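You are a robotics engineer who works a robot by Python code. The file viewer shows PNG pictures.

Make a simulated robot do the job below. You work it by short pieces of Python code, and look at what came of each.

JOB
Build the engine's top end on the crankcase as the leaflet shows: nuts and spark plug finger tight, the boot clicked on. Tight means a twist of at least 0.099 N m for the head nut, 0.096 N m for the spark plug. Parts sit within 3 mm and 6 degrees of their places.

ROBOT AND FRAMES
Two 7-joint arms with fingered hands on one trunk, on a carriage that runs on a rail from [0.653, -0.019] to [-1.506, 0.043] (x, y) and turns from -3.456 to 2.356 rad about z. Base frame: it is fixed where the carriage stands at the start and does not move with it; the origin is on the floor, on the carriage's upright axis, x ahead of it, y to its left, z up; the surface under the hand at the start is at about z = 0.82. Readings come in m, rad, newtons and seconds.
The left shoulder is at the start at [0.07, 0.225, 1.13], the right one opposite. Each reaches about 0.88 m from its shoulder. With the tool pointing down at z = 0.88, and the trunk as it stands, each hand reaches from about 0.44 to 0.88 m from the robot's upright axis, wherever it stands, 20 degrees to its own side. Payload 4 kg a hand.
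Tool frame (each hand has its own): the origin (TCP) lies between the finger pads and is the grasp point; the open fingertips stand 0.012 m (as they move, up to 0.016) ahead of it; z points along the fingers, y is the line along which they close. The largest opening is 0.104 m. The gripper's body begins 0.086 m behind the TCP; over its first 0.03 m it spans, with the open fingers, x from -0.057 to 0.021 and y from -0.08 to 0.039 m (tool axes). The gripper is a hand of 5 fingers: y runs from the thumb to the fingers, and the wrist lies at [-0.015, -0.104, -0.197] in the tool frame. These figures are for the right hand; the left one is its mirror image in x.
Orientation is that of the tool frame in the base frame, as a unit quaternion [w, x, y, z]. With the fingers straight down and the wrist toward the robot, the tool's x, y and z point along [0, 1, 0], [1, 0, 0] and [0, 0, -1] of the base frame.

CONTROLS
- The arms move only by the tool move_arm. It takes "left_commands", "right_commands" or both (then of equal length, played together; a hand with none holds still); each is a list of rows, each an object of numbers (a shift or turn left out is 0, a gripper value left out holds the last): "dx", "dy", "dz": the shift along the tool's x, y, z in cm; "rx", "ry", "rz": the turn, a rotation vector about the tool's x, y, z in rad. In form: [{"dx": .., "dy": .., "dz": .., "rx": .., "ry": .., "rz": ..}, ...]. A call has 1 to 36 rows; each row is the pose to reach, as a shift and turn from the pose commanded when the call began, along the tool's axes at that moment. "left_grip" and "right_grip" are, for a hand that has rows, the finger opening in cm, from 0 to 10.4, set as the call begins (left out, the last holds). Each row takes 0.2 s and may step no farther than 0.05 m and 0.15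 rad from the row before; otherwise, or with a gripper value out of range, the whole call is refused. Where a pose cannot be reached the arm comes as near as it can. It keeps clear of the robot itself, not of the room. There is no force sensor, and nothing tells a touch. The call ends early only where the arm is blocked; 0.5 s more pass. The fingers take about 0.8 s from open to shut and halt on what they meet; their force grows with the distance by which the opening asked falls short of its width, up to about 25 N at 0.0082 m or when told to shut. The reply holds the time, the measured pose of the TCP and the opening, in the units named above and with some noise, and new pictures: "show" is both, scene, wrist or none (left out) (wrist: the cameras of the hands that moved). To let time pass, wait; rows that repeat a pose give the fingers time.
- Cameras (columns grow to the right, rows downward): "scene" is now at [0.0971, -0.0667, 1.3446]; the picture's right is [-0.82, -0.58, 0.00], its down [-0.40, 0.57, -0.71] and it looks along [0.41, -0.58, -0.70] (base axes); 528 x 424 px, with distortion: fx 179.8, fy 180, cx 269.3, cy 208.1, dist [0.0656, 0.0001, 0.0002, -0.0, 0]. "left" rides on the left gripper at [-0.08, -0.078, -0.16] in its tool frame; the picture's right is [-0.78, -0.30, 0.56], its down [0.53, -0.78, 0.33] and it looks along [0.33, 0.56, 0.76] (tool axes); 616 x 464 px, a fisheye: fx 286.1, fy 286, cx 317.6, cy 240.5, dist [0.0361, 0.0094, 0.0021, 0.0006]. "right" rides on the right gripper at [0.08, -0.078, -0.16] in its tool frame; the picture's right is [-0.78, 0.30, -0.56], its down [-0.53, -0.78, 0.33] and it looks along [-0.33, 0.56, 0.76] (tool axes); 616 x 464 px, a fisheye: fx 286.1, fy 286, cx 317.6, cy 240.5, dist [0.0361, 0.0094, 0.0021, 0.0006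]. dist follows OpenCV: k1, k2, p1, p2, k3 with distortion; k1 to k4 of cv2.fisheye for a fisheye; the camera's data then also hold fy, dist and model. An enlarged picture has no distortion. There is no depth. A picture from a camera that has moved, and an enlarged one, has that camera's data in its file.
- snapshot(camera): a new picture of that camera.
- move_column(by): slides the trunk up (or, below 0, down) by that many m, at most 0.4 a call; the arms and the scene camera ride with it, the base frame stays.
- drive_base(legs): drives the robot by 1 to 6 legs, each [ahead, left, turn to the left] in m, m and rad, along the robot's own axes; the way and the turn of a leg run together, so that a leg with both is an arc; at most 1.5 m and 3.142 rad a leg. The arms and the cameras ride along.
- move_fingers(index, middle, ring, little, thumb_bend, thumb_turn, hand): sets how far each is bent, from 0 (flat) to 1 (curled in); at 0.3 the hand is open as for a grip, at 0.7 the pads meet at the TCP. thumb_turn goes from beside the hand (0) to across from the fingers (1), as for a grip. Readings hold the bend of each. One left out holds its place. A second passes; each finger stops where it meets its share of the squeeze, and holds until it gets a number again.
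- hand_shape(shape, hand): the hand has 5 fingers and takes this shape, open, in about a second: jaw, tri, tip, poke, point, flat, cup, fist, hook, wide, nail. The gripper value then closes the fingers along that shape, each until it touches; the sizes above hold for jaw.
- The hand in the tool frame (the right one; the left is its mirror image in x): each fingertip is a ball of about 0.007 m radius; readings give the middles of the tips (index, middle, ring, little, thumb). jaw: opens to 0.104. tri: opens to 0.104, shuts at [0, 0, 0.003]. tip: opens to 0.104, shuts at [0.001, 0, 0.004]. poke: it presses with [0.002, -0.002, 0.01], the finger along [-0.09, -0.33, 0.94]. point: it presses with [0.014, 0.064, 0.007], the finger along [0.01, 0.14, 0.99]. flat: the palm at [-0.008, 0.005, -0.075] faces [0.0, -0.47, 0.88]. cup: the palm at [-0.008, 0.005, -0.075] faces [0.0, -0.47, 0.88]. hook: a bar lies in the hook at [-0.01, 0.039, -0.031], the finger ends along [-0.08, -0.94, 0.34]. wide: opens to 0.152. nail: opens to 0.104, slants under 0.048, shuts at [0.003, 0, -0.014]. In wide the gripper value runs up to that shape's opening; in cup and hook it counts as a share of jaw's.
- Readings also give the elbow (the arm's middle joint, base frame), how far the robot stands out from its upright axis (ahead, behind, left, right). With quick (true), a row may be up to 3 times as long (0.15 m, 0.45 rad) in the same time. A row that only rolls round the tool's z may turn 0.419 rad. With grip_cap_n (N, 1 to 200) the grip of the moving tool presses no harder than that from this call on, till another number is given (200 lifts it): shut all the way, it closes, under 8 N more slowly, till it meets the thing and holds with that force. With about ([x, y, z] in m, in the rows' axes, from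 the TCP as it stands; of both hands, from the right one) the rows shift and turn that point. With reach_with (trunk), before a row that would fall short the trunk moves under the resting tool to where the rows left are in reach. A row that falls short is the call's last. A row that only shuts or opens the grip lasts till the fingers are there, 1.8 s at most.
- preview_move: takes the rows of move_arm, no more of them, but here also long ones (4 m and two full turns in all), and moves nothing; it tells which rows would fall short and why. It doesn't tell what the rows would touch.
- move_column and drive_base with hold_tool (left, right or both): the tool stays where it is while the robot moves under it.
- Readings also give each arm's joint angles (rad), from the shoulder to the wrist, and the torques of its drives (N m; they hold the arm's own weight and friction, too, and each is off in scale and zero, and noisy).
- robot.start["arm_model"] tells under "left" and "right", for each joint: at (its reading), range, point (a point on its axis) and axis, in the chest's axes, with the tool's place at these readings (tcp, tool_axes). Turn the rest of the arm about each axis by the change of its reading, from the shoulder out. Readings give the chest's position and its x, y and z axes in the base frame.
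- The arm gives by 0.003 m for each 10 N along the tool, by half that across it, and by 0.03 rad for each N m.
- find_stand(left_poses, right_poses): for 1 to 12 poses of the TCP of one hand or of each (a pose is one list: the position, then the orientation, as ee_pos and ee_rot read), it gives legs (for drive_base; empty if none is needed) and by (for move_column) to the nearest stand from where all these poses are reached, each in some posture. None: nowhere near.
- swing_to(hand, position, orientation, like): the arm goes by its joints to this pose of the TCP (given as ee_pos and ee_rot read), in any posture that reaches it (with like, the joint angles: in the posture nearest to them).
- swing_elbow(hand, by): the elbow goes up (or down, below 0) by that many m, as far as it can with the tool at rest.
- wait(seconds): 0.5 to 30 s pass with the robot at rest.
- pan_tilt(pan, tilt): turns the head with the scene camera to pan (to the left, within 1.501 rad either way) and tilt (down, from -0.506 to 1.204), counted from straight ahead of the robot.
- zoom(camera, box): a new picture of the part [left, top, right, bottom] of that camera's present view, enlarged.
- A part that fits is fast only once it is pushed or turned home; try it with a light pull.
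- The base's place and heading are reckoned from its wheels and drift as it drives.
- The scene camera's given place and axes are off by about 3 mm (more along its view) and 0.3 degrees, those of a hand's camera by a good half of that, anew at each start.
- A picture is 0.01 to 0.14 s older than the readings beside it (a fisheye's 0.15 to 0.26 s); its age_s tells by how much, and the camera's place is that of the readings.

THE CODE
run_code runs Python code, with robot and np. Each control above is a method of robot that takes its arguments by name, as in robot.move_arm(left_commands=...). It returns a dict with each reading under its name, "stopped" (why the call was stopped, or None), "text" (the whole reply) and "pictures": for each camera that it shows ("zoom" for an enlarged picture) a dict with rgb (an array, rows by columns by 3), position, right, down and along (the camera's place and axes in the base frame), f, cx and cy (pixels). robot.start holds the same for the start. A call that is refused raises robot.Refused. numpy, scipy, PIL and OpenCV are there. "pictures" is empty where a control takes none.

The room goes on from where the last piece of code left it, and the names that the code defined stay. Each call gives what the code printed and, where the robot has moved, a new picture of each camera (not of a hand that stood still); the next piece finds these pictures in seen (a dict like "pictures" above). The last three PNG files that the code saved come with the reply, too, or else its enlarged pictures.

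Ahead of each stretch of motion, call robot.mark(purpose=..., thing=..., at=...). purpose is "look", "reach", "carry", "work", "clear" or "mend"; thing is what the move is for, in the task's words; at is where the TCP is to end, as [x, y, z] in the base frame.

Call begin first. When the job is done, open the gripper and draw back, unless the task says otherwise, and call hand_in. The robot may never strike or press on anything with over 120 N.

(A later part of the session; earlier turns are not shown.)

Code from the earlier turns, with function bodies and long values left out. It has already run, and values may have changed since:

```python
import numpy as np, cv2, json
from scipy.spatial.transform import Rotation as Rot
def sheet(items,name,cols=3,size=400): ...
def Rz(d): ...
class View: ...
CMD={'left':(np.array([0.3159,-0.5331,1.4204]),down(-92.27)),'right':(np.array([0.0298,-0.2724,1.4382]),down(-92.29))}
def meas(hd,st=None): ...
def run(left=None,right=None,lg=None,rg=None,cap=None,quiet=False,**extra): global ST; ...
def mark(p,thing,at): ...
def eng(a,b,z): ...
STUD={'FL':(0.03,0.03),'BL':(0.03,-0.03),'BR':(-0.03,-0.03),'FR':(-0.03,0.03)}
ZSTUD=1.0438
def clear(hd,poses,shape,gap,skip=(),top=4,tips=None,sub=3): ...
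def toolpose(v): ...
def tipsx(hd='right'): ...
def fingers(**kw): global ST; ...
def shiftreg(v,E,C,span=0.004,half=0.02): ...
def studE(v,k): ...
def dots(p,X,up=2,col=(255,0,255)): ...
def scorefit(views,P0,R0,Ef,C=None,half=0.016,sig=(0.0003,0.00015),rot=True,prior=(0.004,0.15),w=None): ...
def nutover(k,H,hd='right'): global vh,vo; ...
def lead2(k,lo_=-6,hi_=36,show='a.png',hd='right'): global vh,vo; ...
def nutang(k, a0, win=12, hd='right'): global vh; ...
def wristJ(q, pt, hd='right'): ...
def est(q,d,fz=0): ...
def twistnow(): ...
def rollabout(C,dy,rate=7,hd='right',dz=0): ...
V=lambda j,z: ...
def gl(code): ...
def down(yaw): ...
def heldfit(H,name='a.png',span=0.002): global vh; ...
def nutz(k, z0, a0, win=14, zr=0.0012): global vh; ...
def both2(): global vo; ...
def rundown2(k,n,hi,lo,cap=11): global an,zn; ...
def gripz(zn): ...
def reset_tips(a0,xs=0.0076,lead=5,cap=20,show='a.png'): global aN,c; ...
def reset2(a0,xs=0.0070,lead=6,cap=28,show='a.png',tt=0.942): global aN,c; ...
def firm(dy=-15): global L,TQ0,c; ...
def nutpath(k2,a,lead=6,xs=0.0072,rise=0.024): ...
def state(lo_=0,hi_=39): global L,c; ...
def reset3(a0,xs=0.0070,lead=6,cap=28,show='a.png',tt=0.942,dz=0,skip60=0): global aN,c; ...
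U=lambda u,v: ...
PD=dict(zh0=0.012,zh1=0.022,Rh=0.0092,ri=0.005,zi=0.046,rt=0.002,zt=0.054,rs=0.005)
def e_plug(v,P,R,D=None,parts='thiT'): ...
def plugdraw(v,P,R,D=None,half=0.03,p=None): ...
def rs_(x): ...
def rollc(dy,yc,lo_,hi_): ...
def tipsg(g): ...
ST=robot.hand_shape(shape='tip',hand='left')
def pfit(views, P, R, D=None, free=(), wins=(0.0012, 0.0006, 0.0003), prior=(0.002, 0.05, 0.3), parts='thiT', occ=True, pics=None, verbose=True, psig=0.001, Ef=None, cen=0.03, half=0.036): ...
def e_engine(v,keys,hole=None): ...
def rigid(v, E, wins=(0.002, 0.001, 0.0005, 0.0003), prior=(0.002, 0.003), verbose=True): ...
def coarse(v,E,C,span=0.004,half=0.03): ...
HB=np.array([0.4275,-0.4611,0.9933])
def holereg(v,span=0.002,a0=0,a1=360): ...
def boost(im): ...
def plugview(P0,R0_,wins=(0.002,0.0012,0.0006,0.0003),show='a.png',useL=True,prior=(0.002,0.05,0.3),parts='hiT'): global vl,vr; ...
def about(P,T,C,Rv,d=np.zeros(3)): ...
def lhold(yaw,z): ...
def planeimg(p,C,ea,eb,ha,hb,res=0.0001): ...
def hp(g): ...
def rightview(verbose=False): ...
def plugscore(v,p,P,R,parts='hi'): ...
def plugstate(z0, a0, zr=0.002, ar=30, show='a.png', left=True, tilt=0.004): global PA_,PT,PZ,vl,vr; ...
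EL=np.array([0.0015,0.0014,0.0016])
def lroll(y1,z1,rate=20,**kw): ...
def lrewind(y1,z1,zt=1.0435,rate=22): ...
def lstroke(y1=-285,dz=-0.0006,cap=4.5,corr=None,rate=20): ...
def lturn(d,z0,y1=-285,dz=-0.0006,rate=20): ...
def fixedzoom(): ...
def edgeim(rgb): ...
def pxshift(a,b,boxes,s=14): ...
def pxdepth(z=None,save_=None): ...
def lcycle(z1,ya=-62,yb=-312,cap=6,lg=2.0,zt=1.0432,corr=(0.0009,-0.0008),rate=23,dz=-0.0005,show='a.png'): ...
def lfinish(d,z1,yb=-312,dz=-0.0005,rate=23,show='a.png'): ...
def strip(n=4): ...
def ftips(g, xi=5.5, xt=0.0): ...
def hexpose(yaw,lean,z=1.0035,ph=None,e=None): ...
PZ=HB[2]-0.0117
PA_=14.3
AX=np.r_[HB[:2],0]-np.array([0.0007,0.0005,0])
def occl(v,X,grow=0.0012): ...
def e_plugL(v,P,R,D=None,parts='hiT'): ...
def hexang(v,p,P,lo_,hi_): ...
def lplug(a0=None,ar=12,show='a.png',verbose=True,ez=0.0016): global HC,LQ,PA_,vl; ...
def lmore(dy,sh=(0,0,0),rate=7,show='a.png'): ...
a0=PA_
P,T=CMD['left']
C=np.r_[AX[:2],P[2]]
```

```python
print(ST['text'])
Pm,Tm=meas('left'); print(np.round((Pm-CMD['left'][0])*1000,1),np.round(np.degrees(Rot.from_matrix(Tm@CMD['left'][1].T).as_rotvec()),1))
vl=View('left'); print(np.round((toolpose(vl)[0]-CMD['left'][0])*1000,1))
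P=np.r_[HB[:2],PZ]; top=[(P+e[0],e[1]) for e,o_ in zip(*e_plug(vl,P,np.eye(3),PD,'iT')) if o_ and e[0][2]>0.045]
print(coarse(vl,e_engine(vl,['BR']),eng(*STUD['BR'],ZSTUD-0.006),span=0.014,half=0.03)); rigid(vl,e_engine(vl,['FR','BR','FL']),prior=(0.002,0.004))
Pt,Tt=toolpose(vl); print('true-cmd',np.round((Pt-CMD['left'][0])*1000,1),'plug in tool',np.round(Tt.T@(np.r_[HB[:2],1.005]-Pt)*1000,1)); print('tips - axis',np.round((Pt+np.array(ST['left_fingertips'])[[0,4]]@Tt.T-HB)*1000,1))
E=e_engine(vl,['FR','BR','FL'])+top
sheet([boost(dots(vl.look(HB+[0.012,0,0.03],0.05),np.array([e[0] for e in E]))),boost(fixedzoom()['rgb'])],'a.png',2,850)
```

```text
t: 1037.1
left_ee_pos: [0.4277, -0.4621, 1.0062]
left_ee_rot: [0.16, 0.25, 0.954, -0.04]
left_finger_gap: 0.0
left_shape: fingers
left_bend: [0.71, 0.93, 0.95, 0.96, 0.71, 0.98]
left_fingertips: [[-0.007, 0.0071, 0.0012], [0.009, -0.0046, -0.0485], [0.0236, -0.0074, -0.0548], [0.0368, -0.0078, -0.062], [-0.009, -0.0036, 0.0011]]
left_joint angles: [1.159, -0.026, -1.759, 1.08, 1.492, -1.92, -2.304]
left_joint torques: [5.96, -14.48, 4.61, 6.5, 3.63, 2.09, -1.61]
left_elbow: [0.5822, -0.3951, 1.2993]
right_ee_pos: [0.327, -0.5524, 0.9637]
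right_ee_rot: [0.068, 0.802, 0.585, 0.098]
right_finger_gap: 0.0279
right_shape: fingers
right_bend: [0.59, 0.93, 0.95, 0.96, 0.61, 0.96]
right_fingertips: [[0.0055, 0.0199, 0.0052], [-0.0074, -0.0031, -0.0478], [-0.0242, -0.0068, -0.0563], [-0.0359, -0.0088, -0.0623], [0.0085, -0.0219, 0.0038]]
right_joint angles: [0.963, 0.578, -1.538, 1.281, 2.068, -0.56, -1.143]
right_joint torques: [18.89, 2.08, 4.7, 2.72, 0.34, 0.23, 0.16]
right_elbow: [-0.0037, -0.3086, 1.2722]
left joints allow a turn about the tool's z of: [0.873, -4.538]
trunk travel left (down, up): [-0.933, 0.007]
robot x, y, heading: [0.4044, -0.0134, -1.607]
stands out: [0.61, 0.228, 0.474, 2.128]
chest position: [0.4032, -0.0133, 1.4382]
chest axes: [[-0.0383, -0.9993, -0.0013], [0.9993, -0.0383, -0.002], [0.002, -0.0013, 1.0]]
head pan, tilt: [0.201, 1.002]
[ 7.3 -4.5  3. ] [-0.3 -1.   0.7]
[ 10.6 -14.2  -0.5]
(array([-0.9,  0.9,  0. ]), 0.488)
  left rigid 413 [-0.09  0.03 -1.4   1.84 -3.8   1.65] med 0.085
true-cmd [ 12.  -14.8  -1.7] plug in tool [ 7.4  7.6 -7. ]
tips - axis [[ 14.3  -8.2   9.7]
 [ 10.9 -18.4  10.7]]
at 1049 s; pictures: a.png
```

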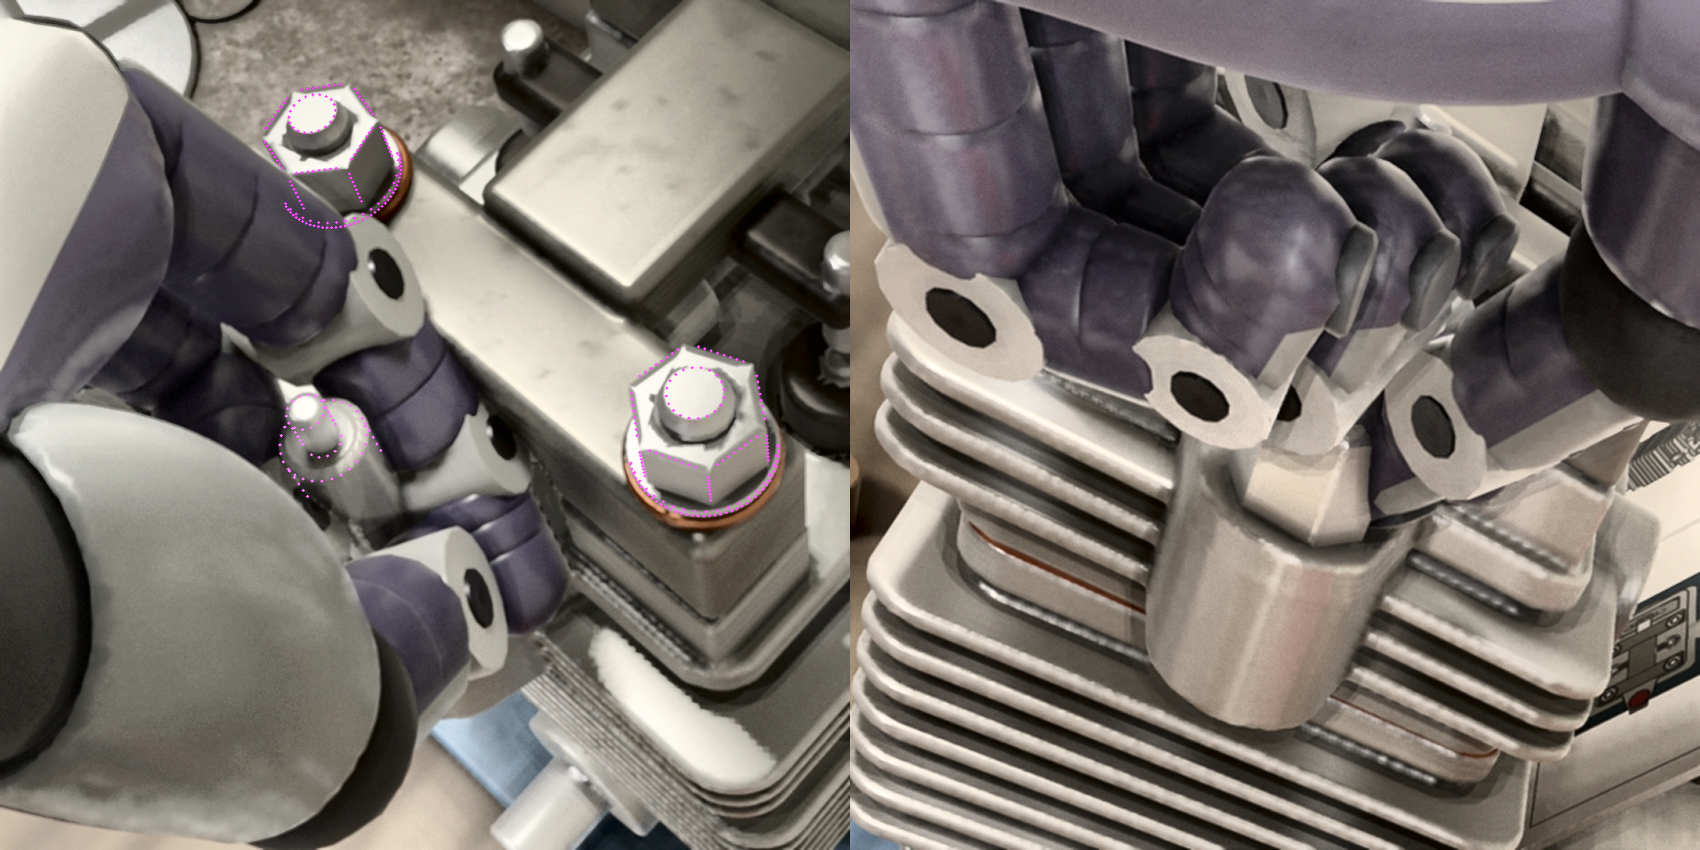

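```python
mark('mend','spark plug',CMD['left'][0]+EL)
fingers(hand='left',index=0.615,thumb_bend=0.60)
print(ST['left_joint torques'],np.round((meas('left')[0]-CMD['left'][0])*1000,1))
lplug(-12,ar=25)
```

```text
{'hand': 'left', 'index': 0.615, 'thumb_bend': 0.6} t 1050.0 None gap 0.0263 shape fingers tips [[-5.6, 19.7, 3.5], [5.7, -19.7, 2.3]] hand off (tool) [ 1.  -0.3 -1.9] tq [0.46, -1.2, -0.07] bend [0.61, 0.93, 0.95, 0.96, 0.59, 1.0]
[14.81, -3.9, 5.07, 2.13, 0.46, -1.2, -0.07] [-1.5  0.5  1.5]
   plug angle 3.0 (0.93, 0.41) flat normal 123.0 | hex middle in tool [-7.2  0.9  5.3] | index: out 10.4 along 15.8 z 9.7 | thumb: out -2.4 along 24.4 z 7.4 | true-cmd [-0.7 -0.1  1.7] turn [-0.1 -0.1 -0. ]
at 1050 s; pictures: scene, right, left, a.png
```

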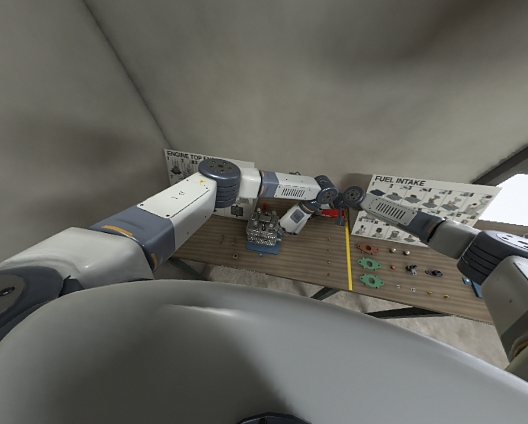

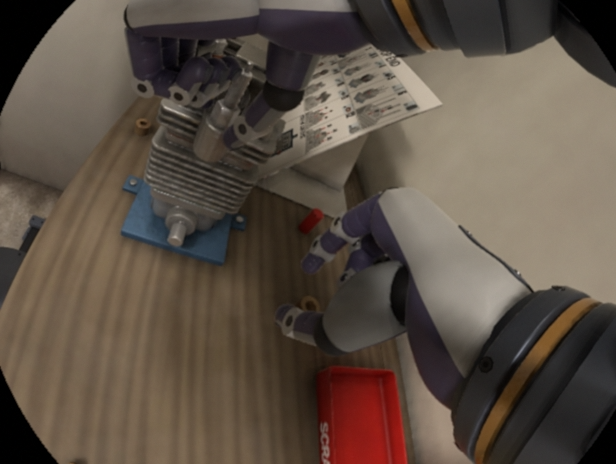

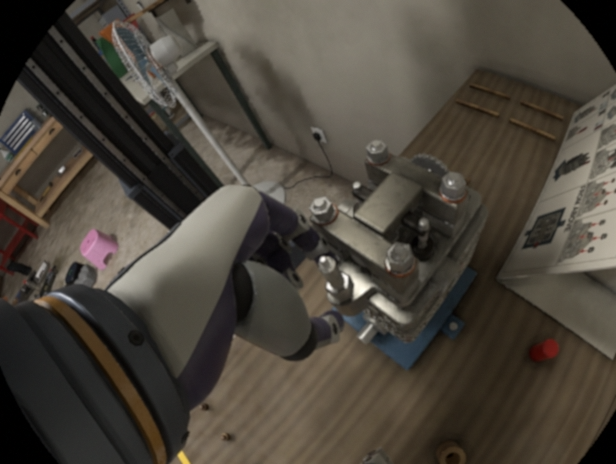

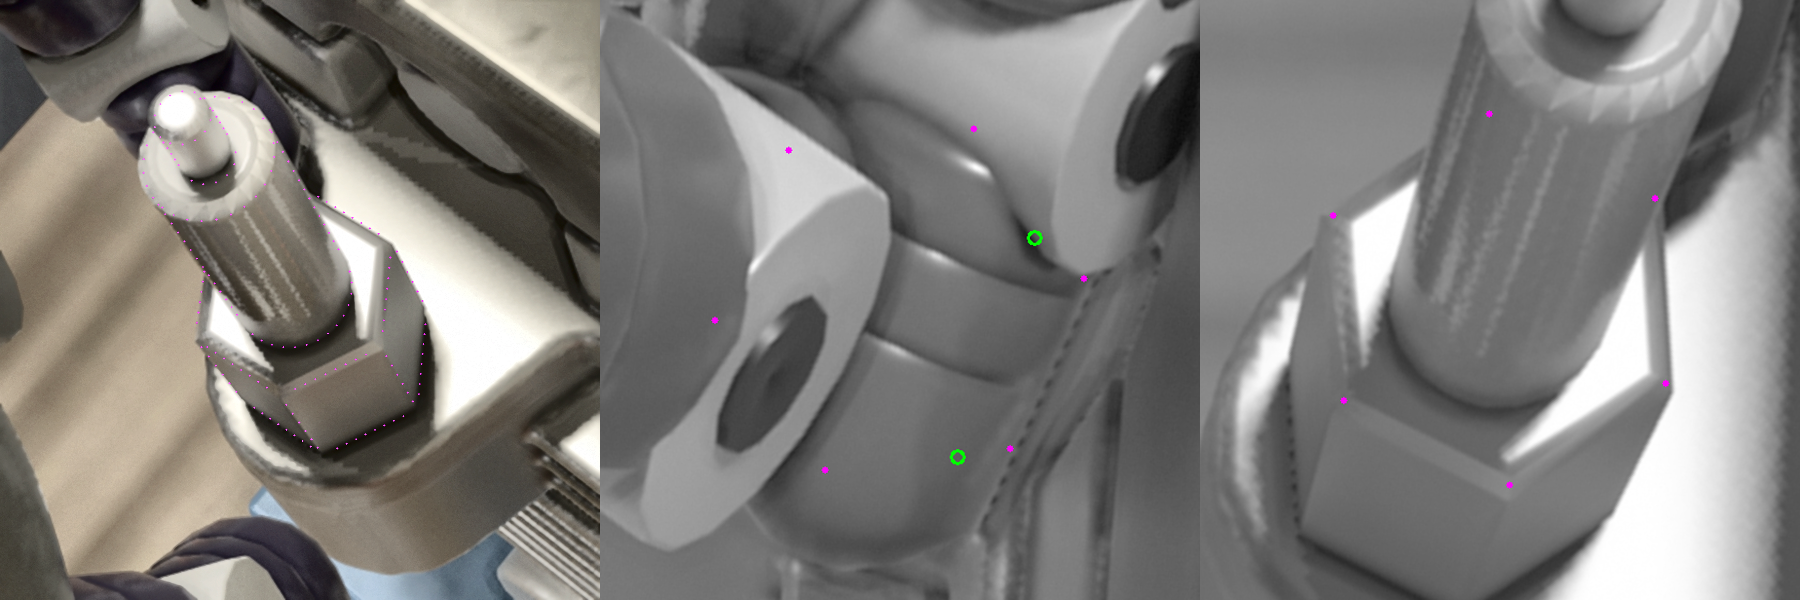

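```python
PA_=3.0
P,T=CMD['left']; C=np.r_[AX[:2],P[2]]; dy=61; n=8; D=T@np.array([-0.0005,0.0005,0])
ps=[(C+Rz(dy*f)@(P+D*f-C),Rz(dy*f)@T) for f in (np.arange(n)+1)/n]
print(clear('left',[(p[0]+[0,0,0.0017],p[1]) for p in ps],'tip',0,tips=np.array(ST['left_fingertips'])*[-1,1,1],top=4,skip=('boss',)))
mark('reach','spark plug',ps[-1][0]+EL)
run(left=ps,quiet=True)
fingers(hand='left',index=0.625,thumb_bend=0.62,thumb_turn=0.962)
lplug(3,ar=6)
```

```text
[(3.6, 'hex', 'f0'), (6.8, 'pedFR', 'f0'), (6.8, 'railR', 'f0'), (7.5, 'headtop', 'f0')]
{'hand': 'left', 'index': 0.625, 'thumb_bend': 0.62, 'thumb_turn': 0.962} t 1052.9 None gap 0.0215 shape fingers tips [[-6.2, 16.2, 3.7], [-4.4, -19.4, 3.0]] hand off (tool) [-0.  -1.1 -1.8] tq [0.86, -0.72, -0.04] bend [0.62, 0.93, 0.95, 0.96, 0.6, 0.99]
   plug angle 4.0 (0.93, 0.39) flat normal 124.0 | hex middle in tool [-7.4 -1.2  4. ] | index: out 17.4 along -0.4 z 9.7 | thumb: out 18.0 along 4.1 z 9.9 | true-cmd [-0.5  0.2  1.6] turn [-0.2 -0.2  0.2]
at 1053 s; pictures: scene, left, a.png
```

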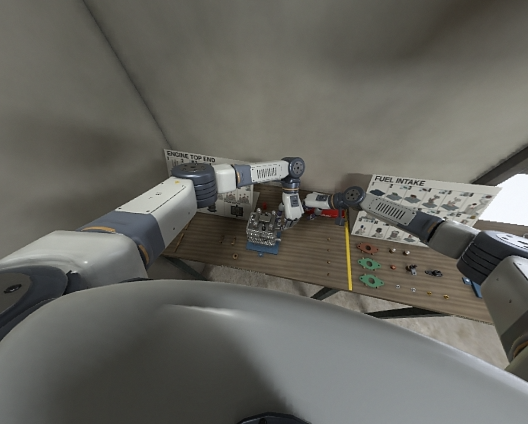

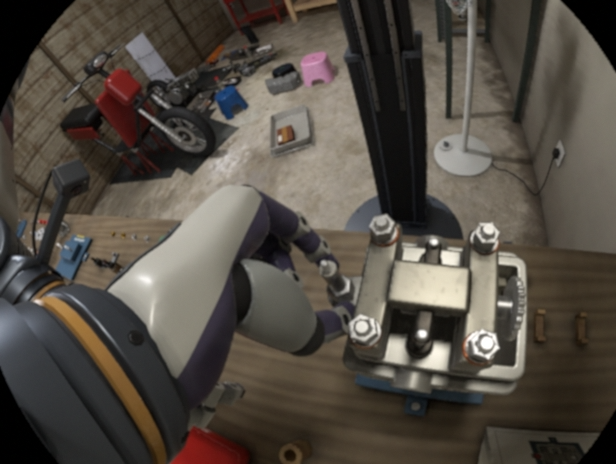

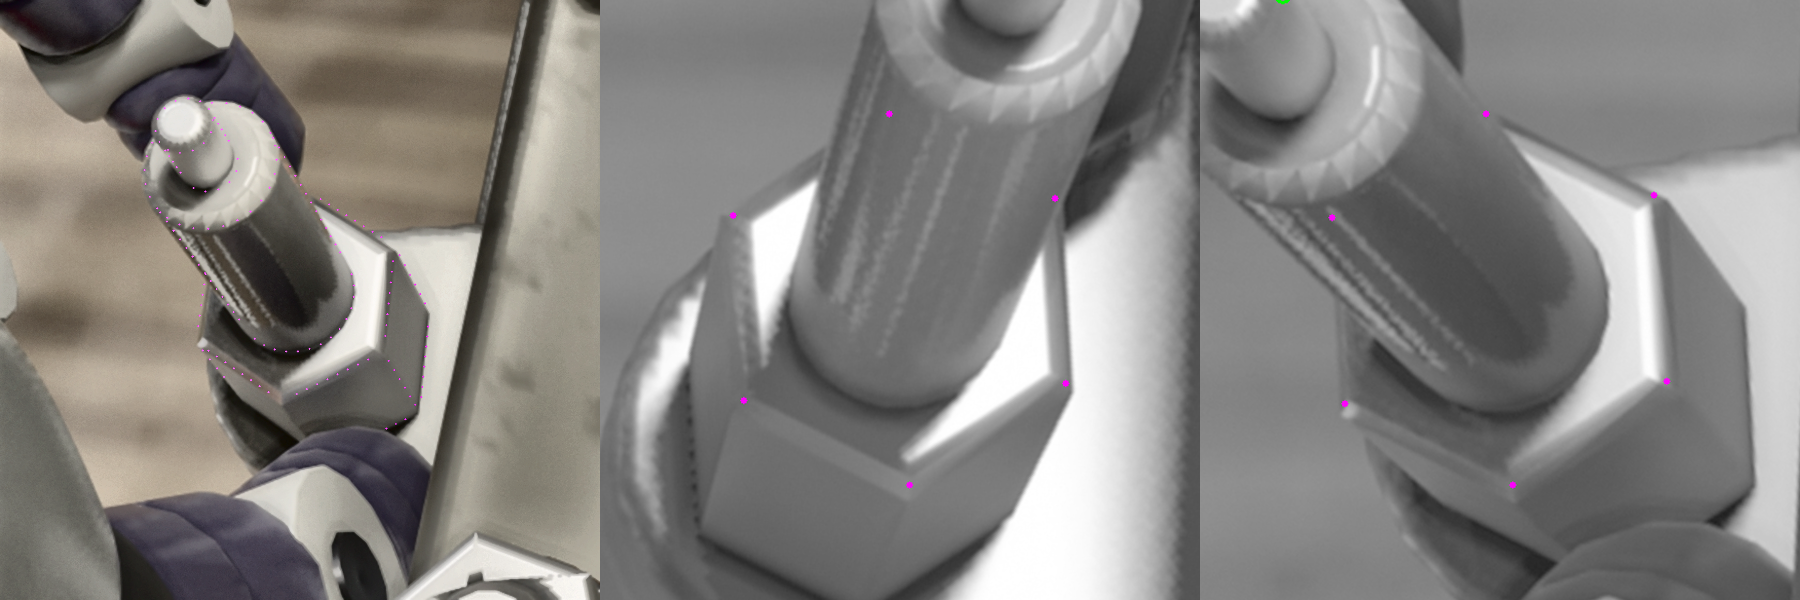

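```python
mark('work','spark plug',CMD['left'][0]+EL)
fingers(hand='left',index=0.78,thumb_bend=0.78)
lplug(2,ar=8,show=None); a0=PA_
if max(abs(np.array(LQ['al'])))<0.0032:
    fingers(hand='left',thumb_turn=1.0); lplug(a0-6,ar=10); print('followed',round(a0-PA_,1))
```

```text
{'hand': 'left', 'index': 0.78, 'thumb_bend': 0.78} t 1054.0 None gap 0.0099 shape fingers tips [[-8.0, 14.9, 4.0], [-6.5, -10.9, 2.8]] hand off (tool) [ 2.1 -4.3 -3.2] tq [1.73, -1.66, 0.15] bend [0.65, 0.93, 0.95, 0.96, 0.68, 0.99]
   plug angle 4.0 (0.93, 0.40) flat normal 124.0 | hex middle in tool [-8.9  2.   3.9] | index: out 12.9 along -0.3 z 9.9 | thumb: out 12.8 along 3.2 z 10.7 | true-cmd [-0.  -3.3  1.6] turn [-0.3 -0.1  0.4]
at 1054 s; pictures: scene, left, 10396_zoom.png, 10397_zoom.png, 10398_zoom.png
```

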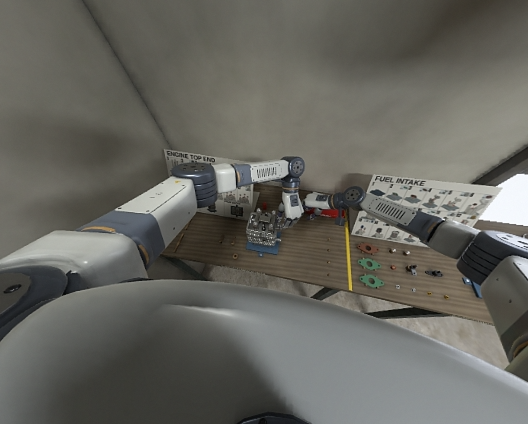

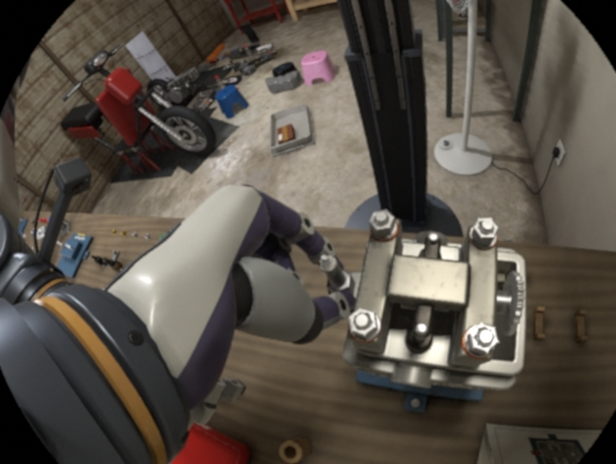

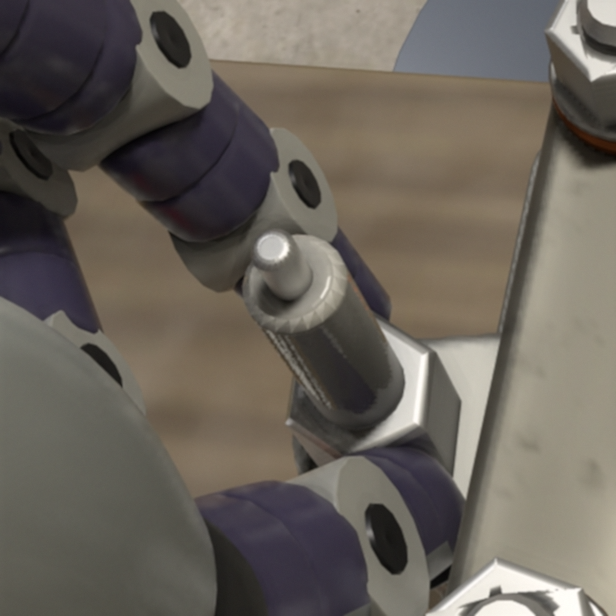

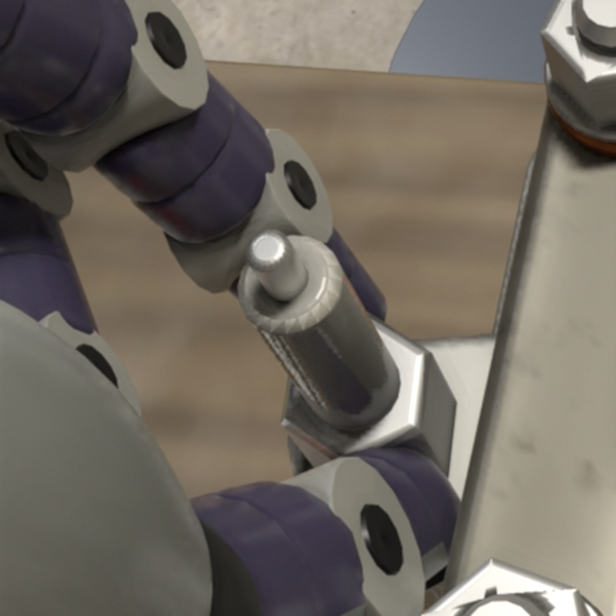

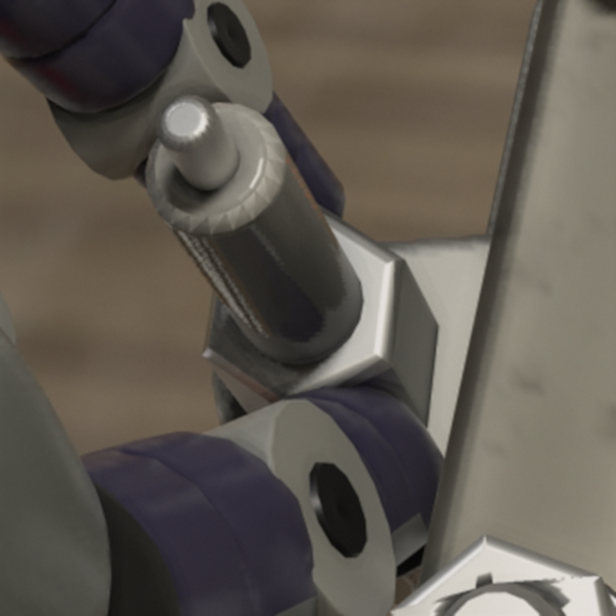

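```python
fingers(hand='left',index=0.78,thumb_bend=0.78)
lplug(2,ar=8)
```

```text
{'hand': 'left', 'index': 0.78, 'thumb_bend': 0.78} t 1054.9 None gap 0.0101 shape fingers tips [[-6.1, 13.8, 3.1], [-6.5, -10.9, 2.8]] hand off (tool) [ 1.4 -4.2 -3.2] tq [1.73, -1.12, 0.1] bend [0.65, 0.93, 0.95, 0.96, 0.68, 0.99]
   plug angle 3.5 (0.95, 0.40) flat normal 123.5 | hex middle in tool [-7.9  2.   3.5] | index: out 11.8 along -1.4 z 10.3 | thumb: out 12.9 along 2.1 z 10.8 | true-cmd [ 0.9 -2.7  1.7] turn [-0.3 -0.1  0.1]
at 1055 s; pictures: scene, a.png
```

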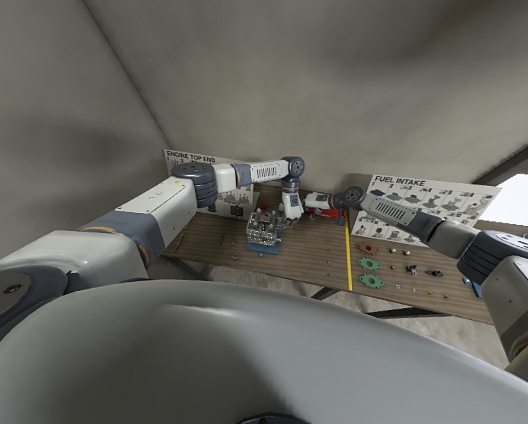

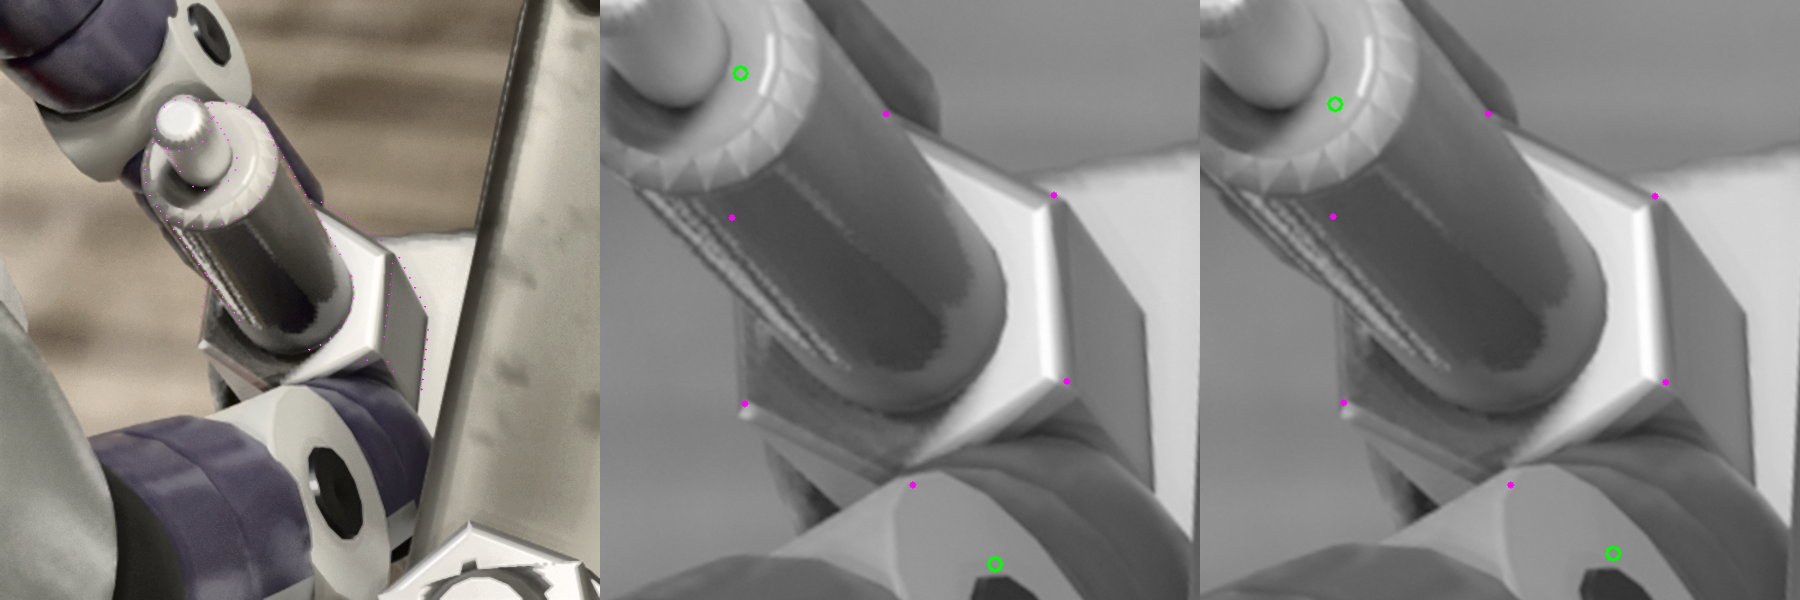

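```python
lmore(-14,sh=(-1.6,1.5,0))
```

```text
yaw 107.0 t 1055.8 tips [[-5.0, 13.3, 3.0], [-8.5, -11.8, 3.9]] tq [1.75, -3.1, 0.34] bend [0.67, 0.93, 0.95, 0.96, 0.69, 0.97]
   plug angle 3.5 (0.95, 0.36) flat normal 123.5 | hex middle in tool [-8.1  1.2  3.9] | index: out 12.5 along 0.3 z 10.5 | thumb: out 12.6 along 3.3 z 10.7 | true-cmd [-1.5 -3.8  1.6] turn [-0.1  0.3  0.2]
   followed 0.0 of 14.0
at 1056 s; pictures: scene, left, a.png
```

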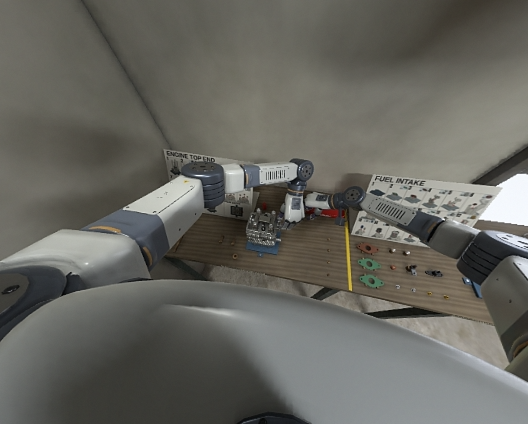

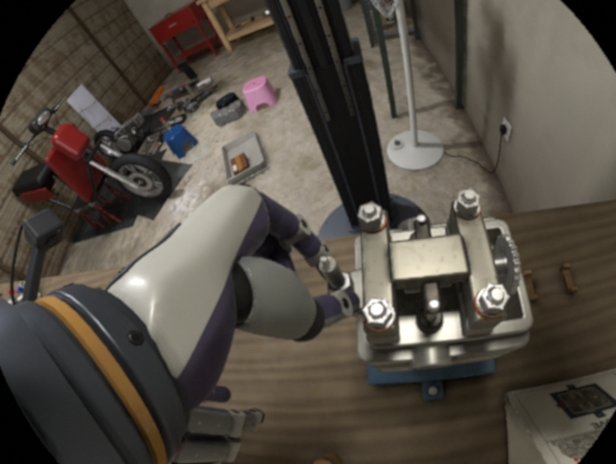

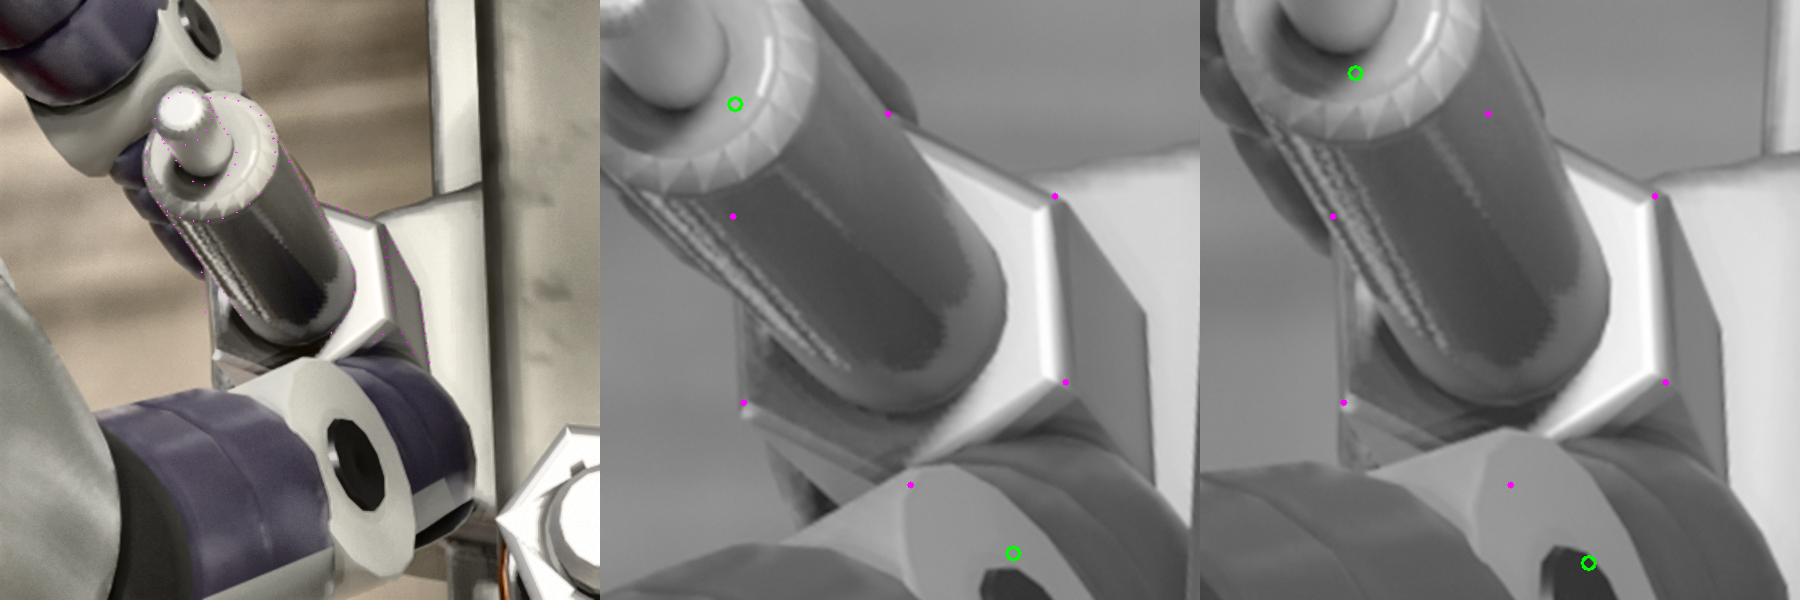

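```python
a0=PA_
fingers(hand='left',thumb_turn=1.0); lplug(a0-6,ar=10); print('followed',round(a0-PA_,1))
```

```text
{'hand': 'left', 'thumb_turn': 1.0} t 1056.8 None gap 0.0105 shape fingers tips [[-2.8, 12.7, 2.5], [-5.4, -11.8, 4.0]] hand off (tool) [-0.6 -3.7 -1.4] tq [2.03, -1.54, 0.06] bend [0.66, 0.93, 0.95, 0.96, 0.69, 1.0]
   plug angle 3.0 (0.93, 0.38) flat normal 123.0 | hex middle in tool [-6.   1.4  3.9] | index: out 11.8 along -0.3 z 10.3 | thumb: out 12.6 along 4.1 z 9.7 | true-cmd [ 0.5 -3.4  1.6] turn [-0.1  0.1  0.3]
followed 0.5
at 1057 s; pictures: scene, a.png
```

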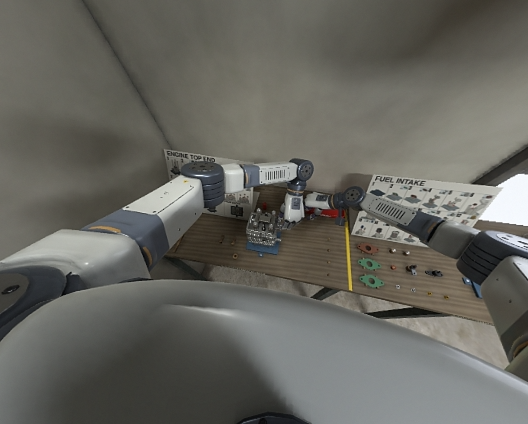

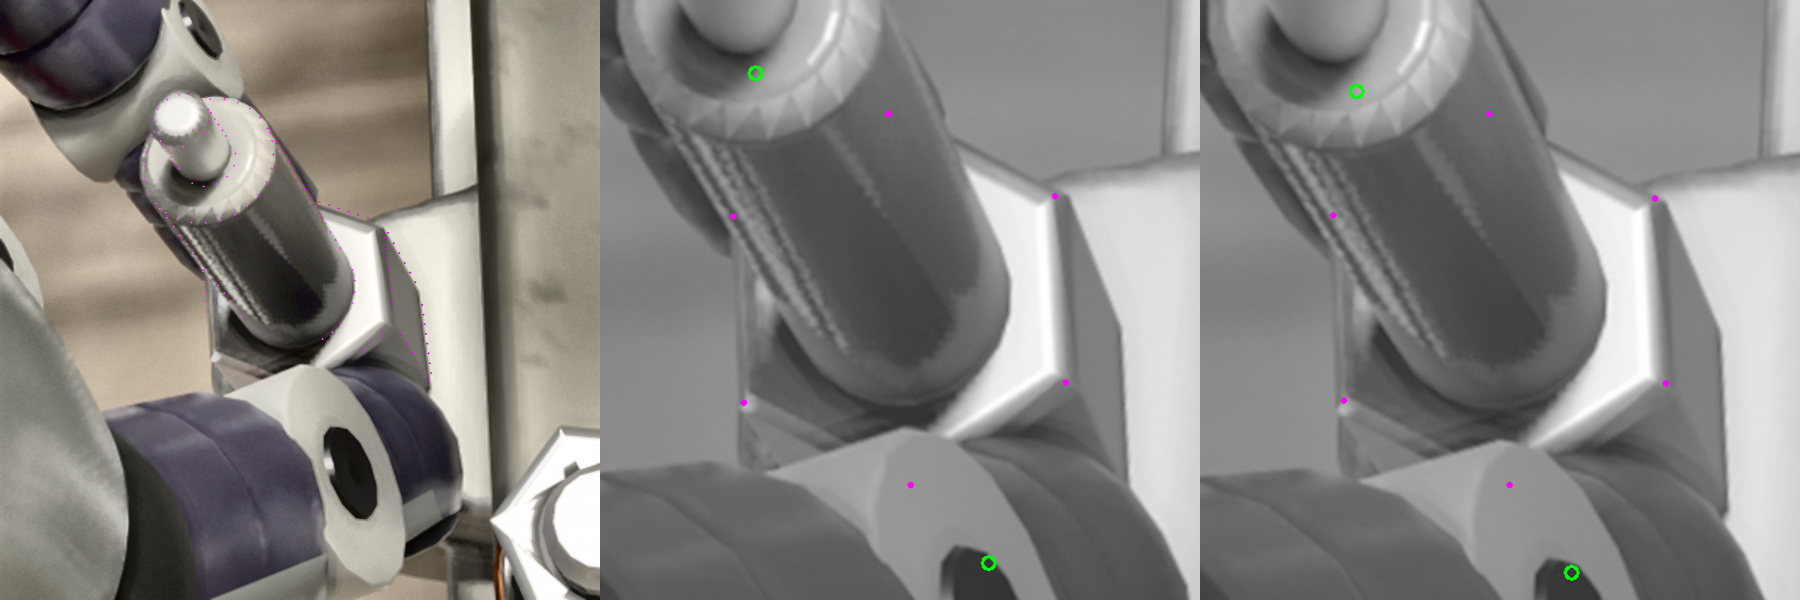

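```python
def lmore2(dy,sh=(0,0,0),rate=6):
    P,T=CMD['left']; n=max(1,int(np.ceil(abs(dy)/rate))); C=np.r_[AX[:2],P[2]]; D=T@np.array(sh)/1000; a0=PA_
    ok=run(left=[(C+Rz(dy*f)@(P+D*f-C),Rz(dy*f)@T) for f in (np.arange(n)+1)/n],quiet=True); tp=np.array(tipsx('left')); off=(meas('left')[0]-CMD['left'][0])*1000
    y=CMD['left'][1][:,1]; print('yaw %.1f'%np.degrees(np.arctan2(y[1],y[0])),'t',ST['t'],'tips',tp.tolist(),'tq',ST['left_joint torques'],'off',off.round(1),'bend',ST['left_bend'])
    slip=tp[0,1]-tp[1,1]<19 or np.linalg.norm(off[:2])>7.5
    if slip: print('slipped'); fingers(hand='left',index=0.615,thumb_bend=0.60)
    lplug(a0+dy*0.5,ar=abs(dy)*0.5+(14 if slip else 2)); print('   followed %.1f of %.1f'%(a0-PA_,-dy)); return not slip
lmore2(-12,sh=(-0.8,0.8,0))
```

```text
yaw 95.0 t 1057.6 tips [[-2.8, 12.7, 2.5], [-5.4, -11.8, 4.0]] tq [11.57, -5.84, 3.2, 3.78, 1.88, -2.51, -0.01] off [-0.2 -5.5  3.4] bend [0.66, 0.93, 0.95, 0.96, 0.69, 0.99]
   plug angle -4.5 (0.90, 0.39) flat normal 115.5 | hex middle in tool [-5.7  1.4  3.8] | index: out 11.7 along 0.9 z 10.4 | thumb: out 12.4 along 4.7 z 9.9 | true-cmd [-0.6 -4.2  1.5] turn [-0.2  0.1  0.7]
   followed 7.5 of 12.0
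at 1058 s; pictures: scene, left, a.png
```

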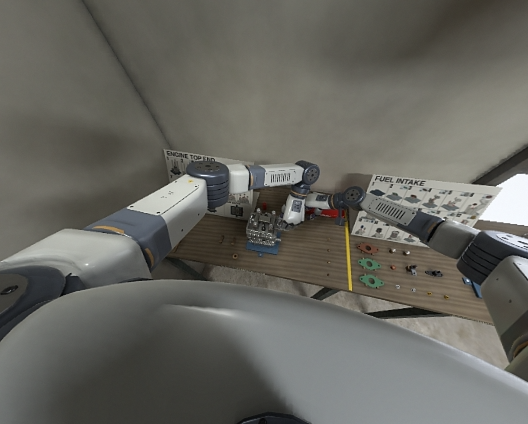

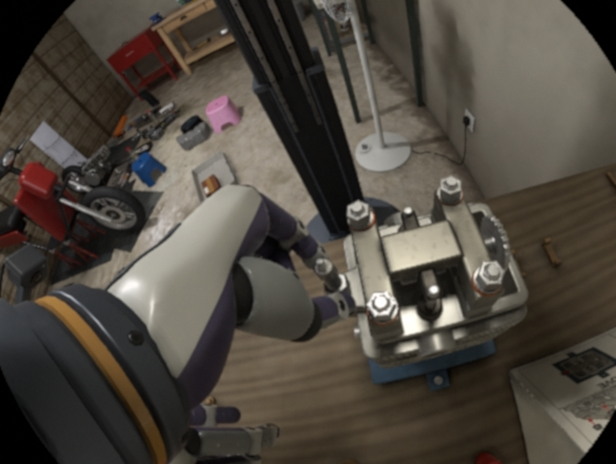

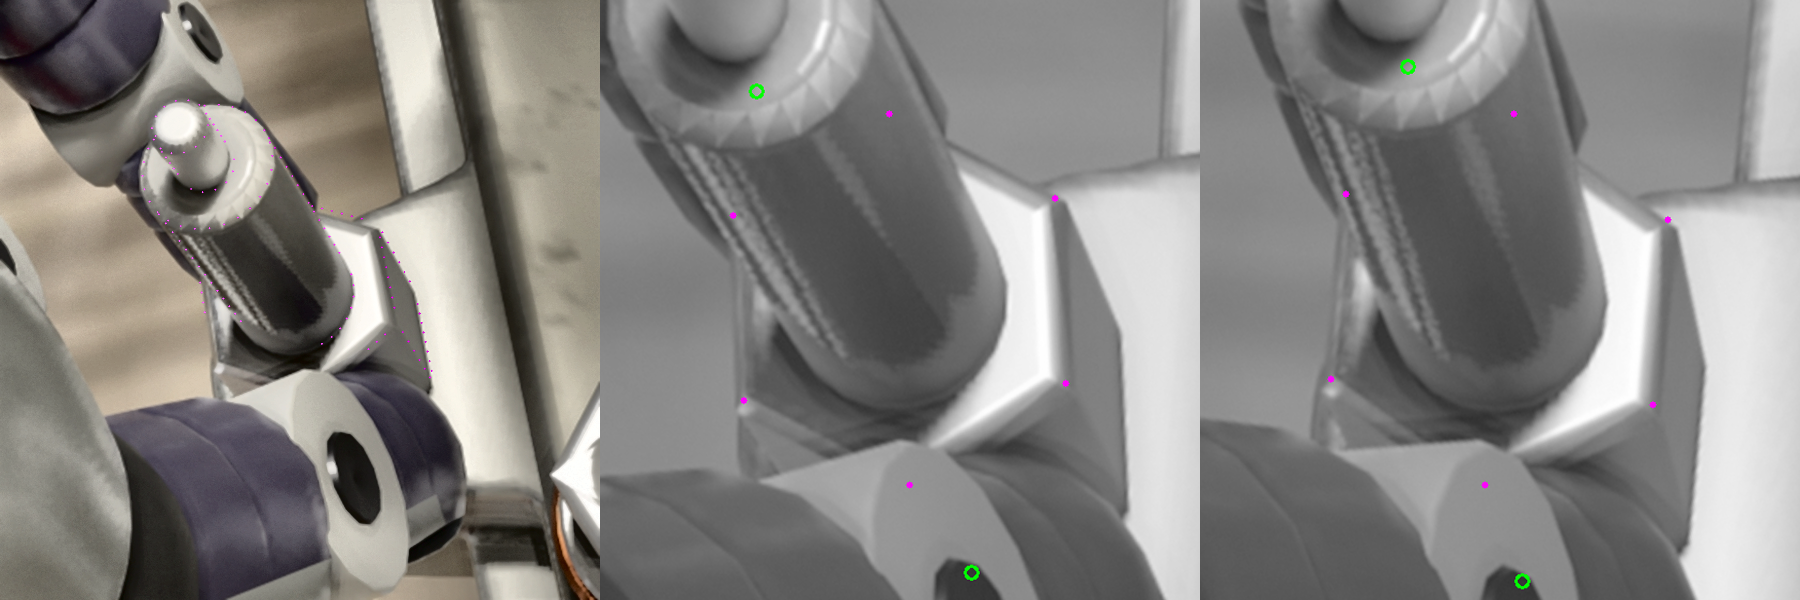

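```python
lmore2(-12,sh=(-0.8,0.3,0))
```

```text
yaw 83.0 t 1058.3 tips [[-2.8, 12.7, 2.5], [-6.0, -12.7, 4.5]] tq [11.4, -2.78, 2.63, 3.19, 1.59, -3.54, 0.05] off [-1.4 -4.5  1.8] bend [0.67, 0.93, 0.95, 0.96, 0.69, 0.99]
   plug angle -12.0 (0.91, 0.38) flat normal 108.0 | hex middle in tool [-5.6  1.3  3.9] | index: out 11.6 along 1.9 z 10.7 | thumb: out 13.0 along 5.3 z 9.9 | true-cmd [-2.3 -3.9  1.6] turn [-0.3 -0.   0.4]
   followed 7.5 of 12.0
at 1058 s; pictures: scene, left, a.png
```

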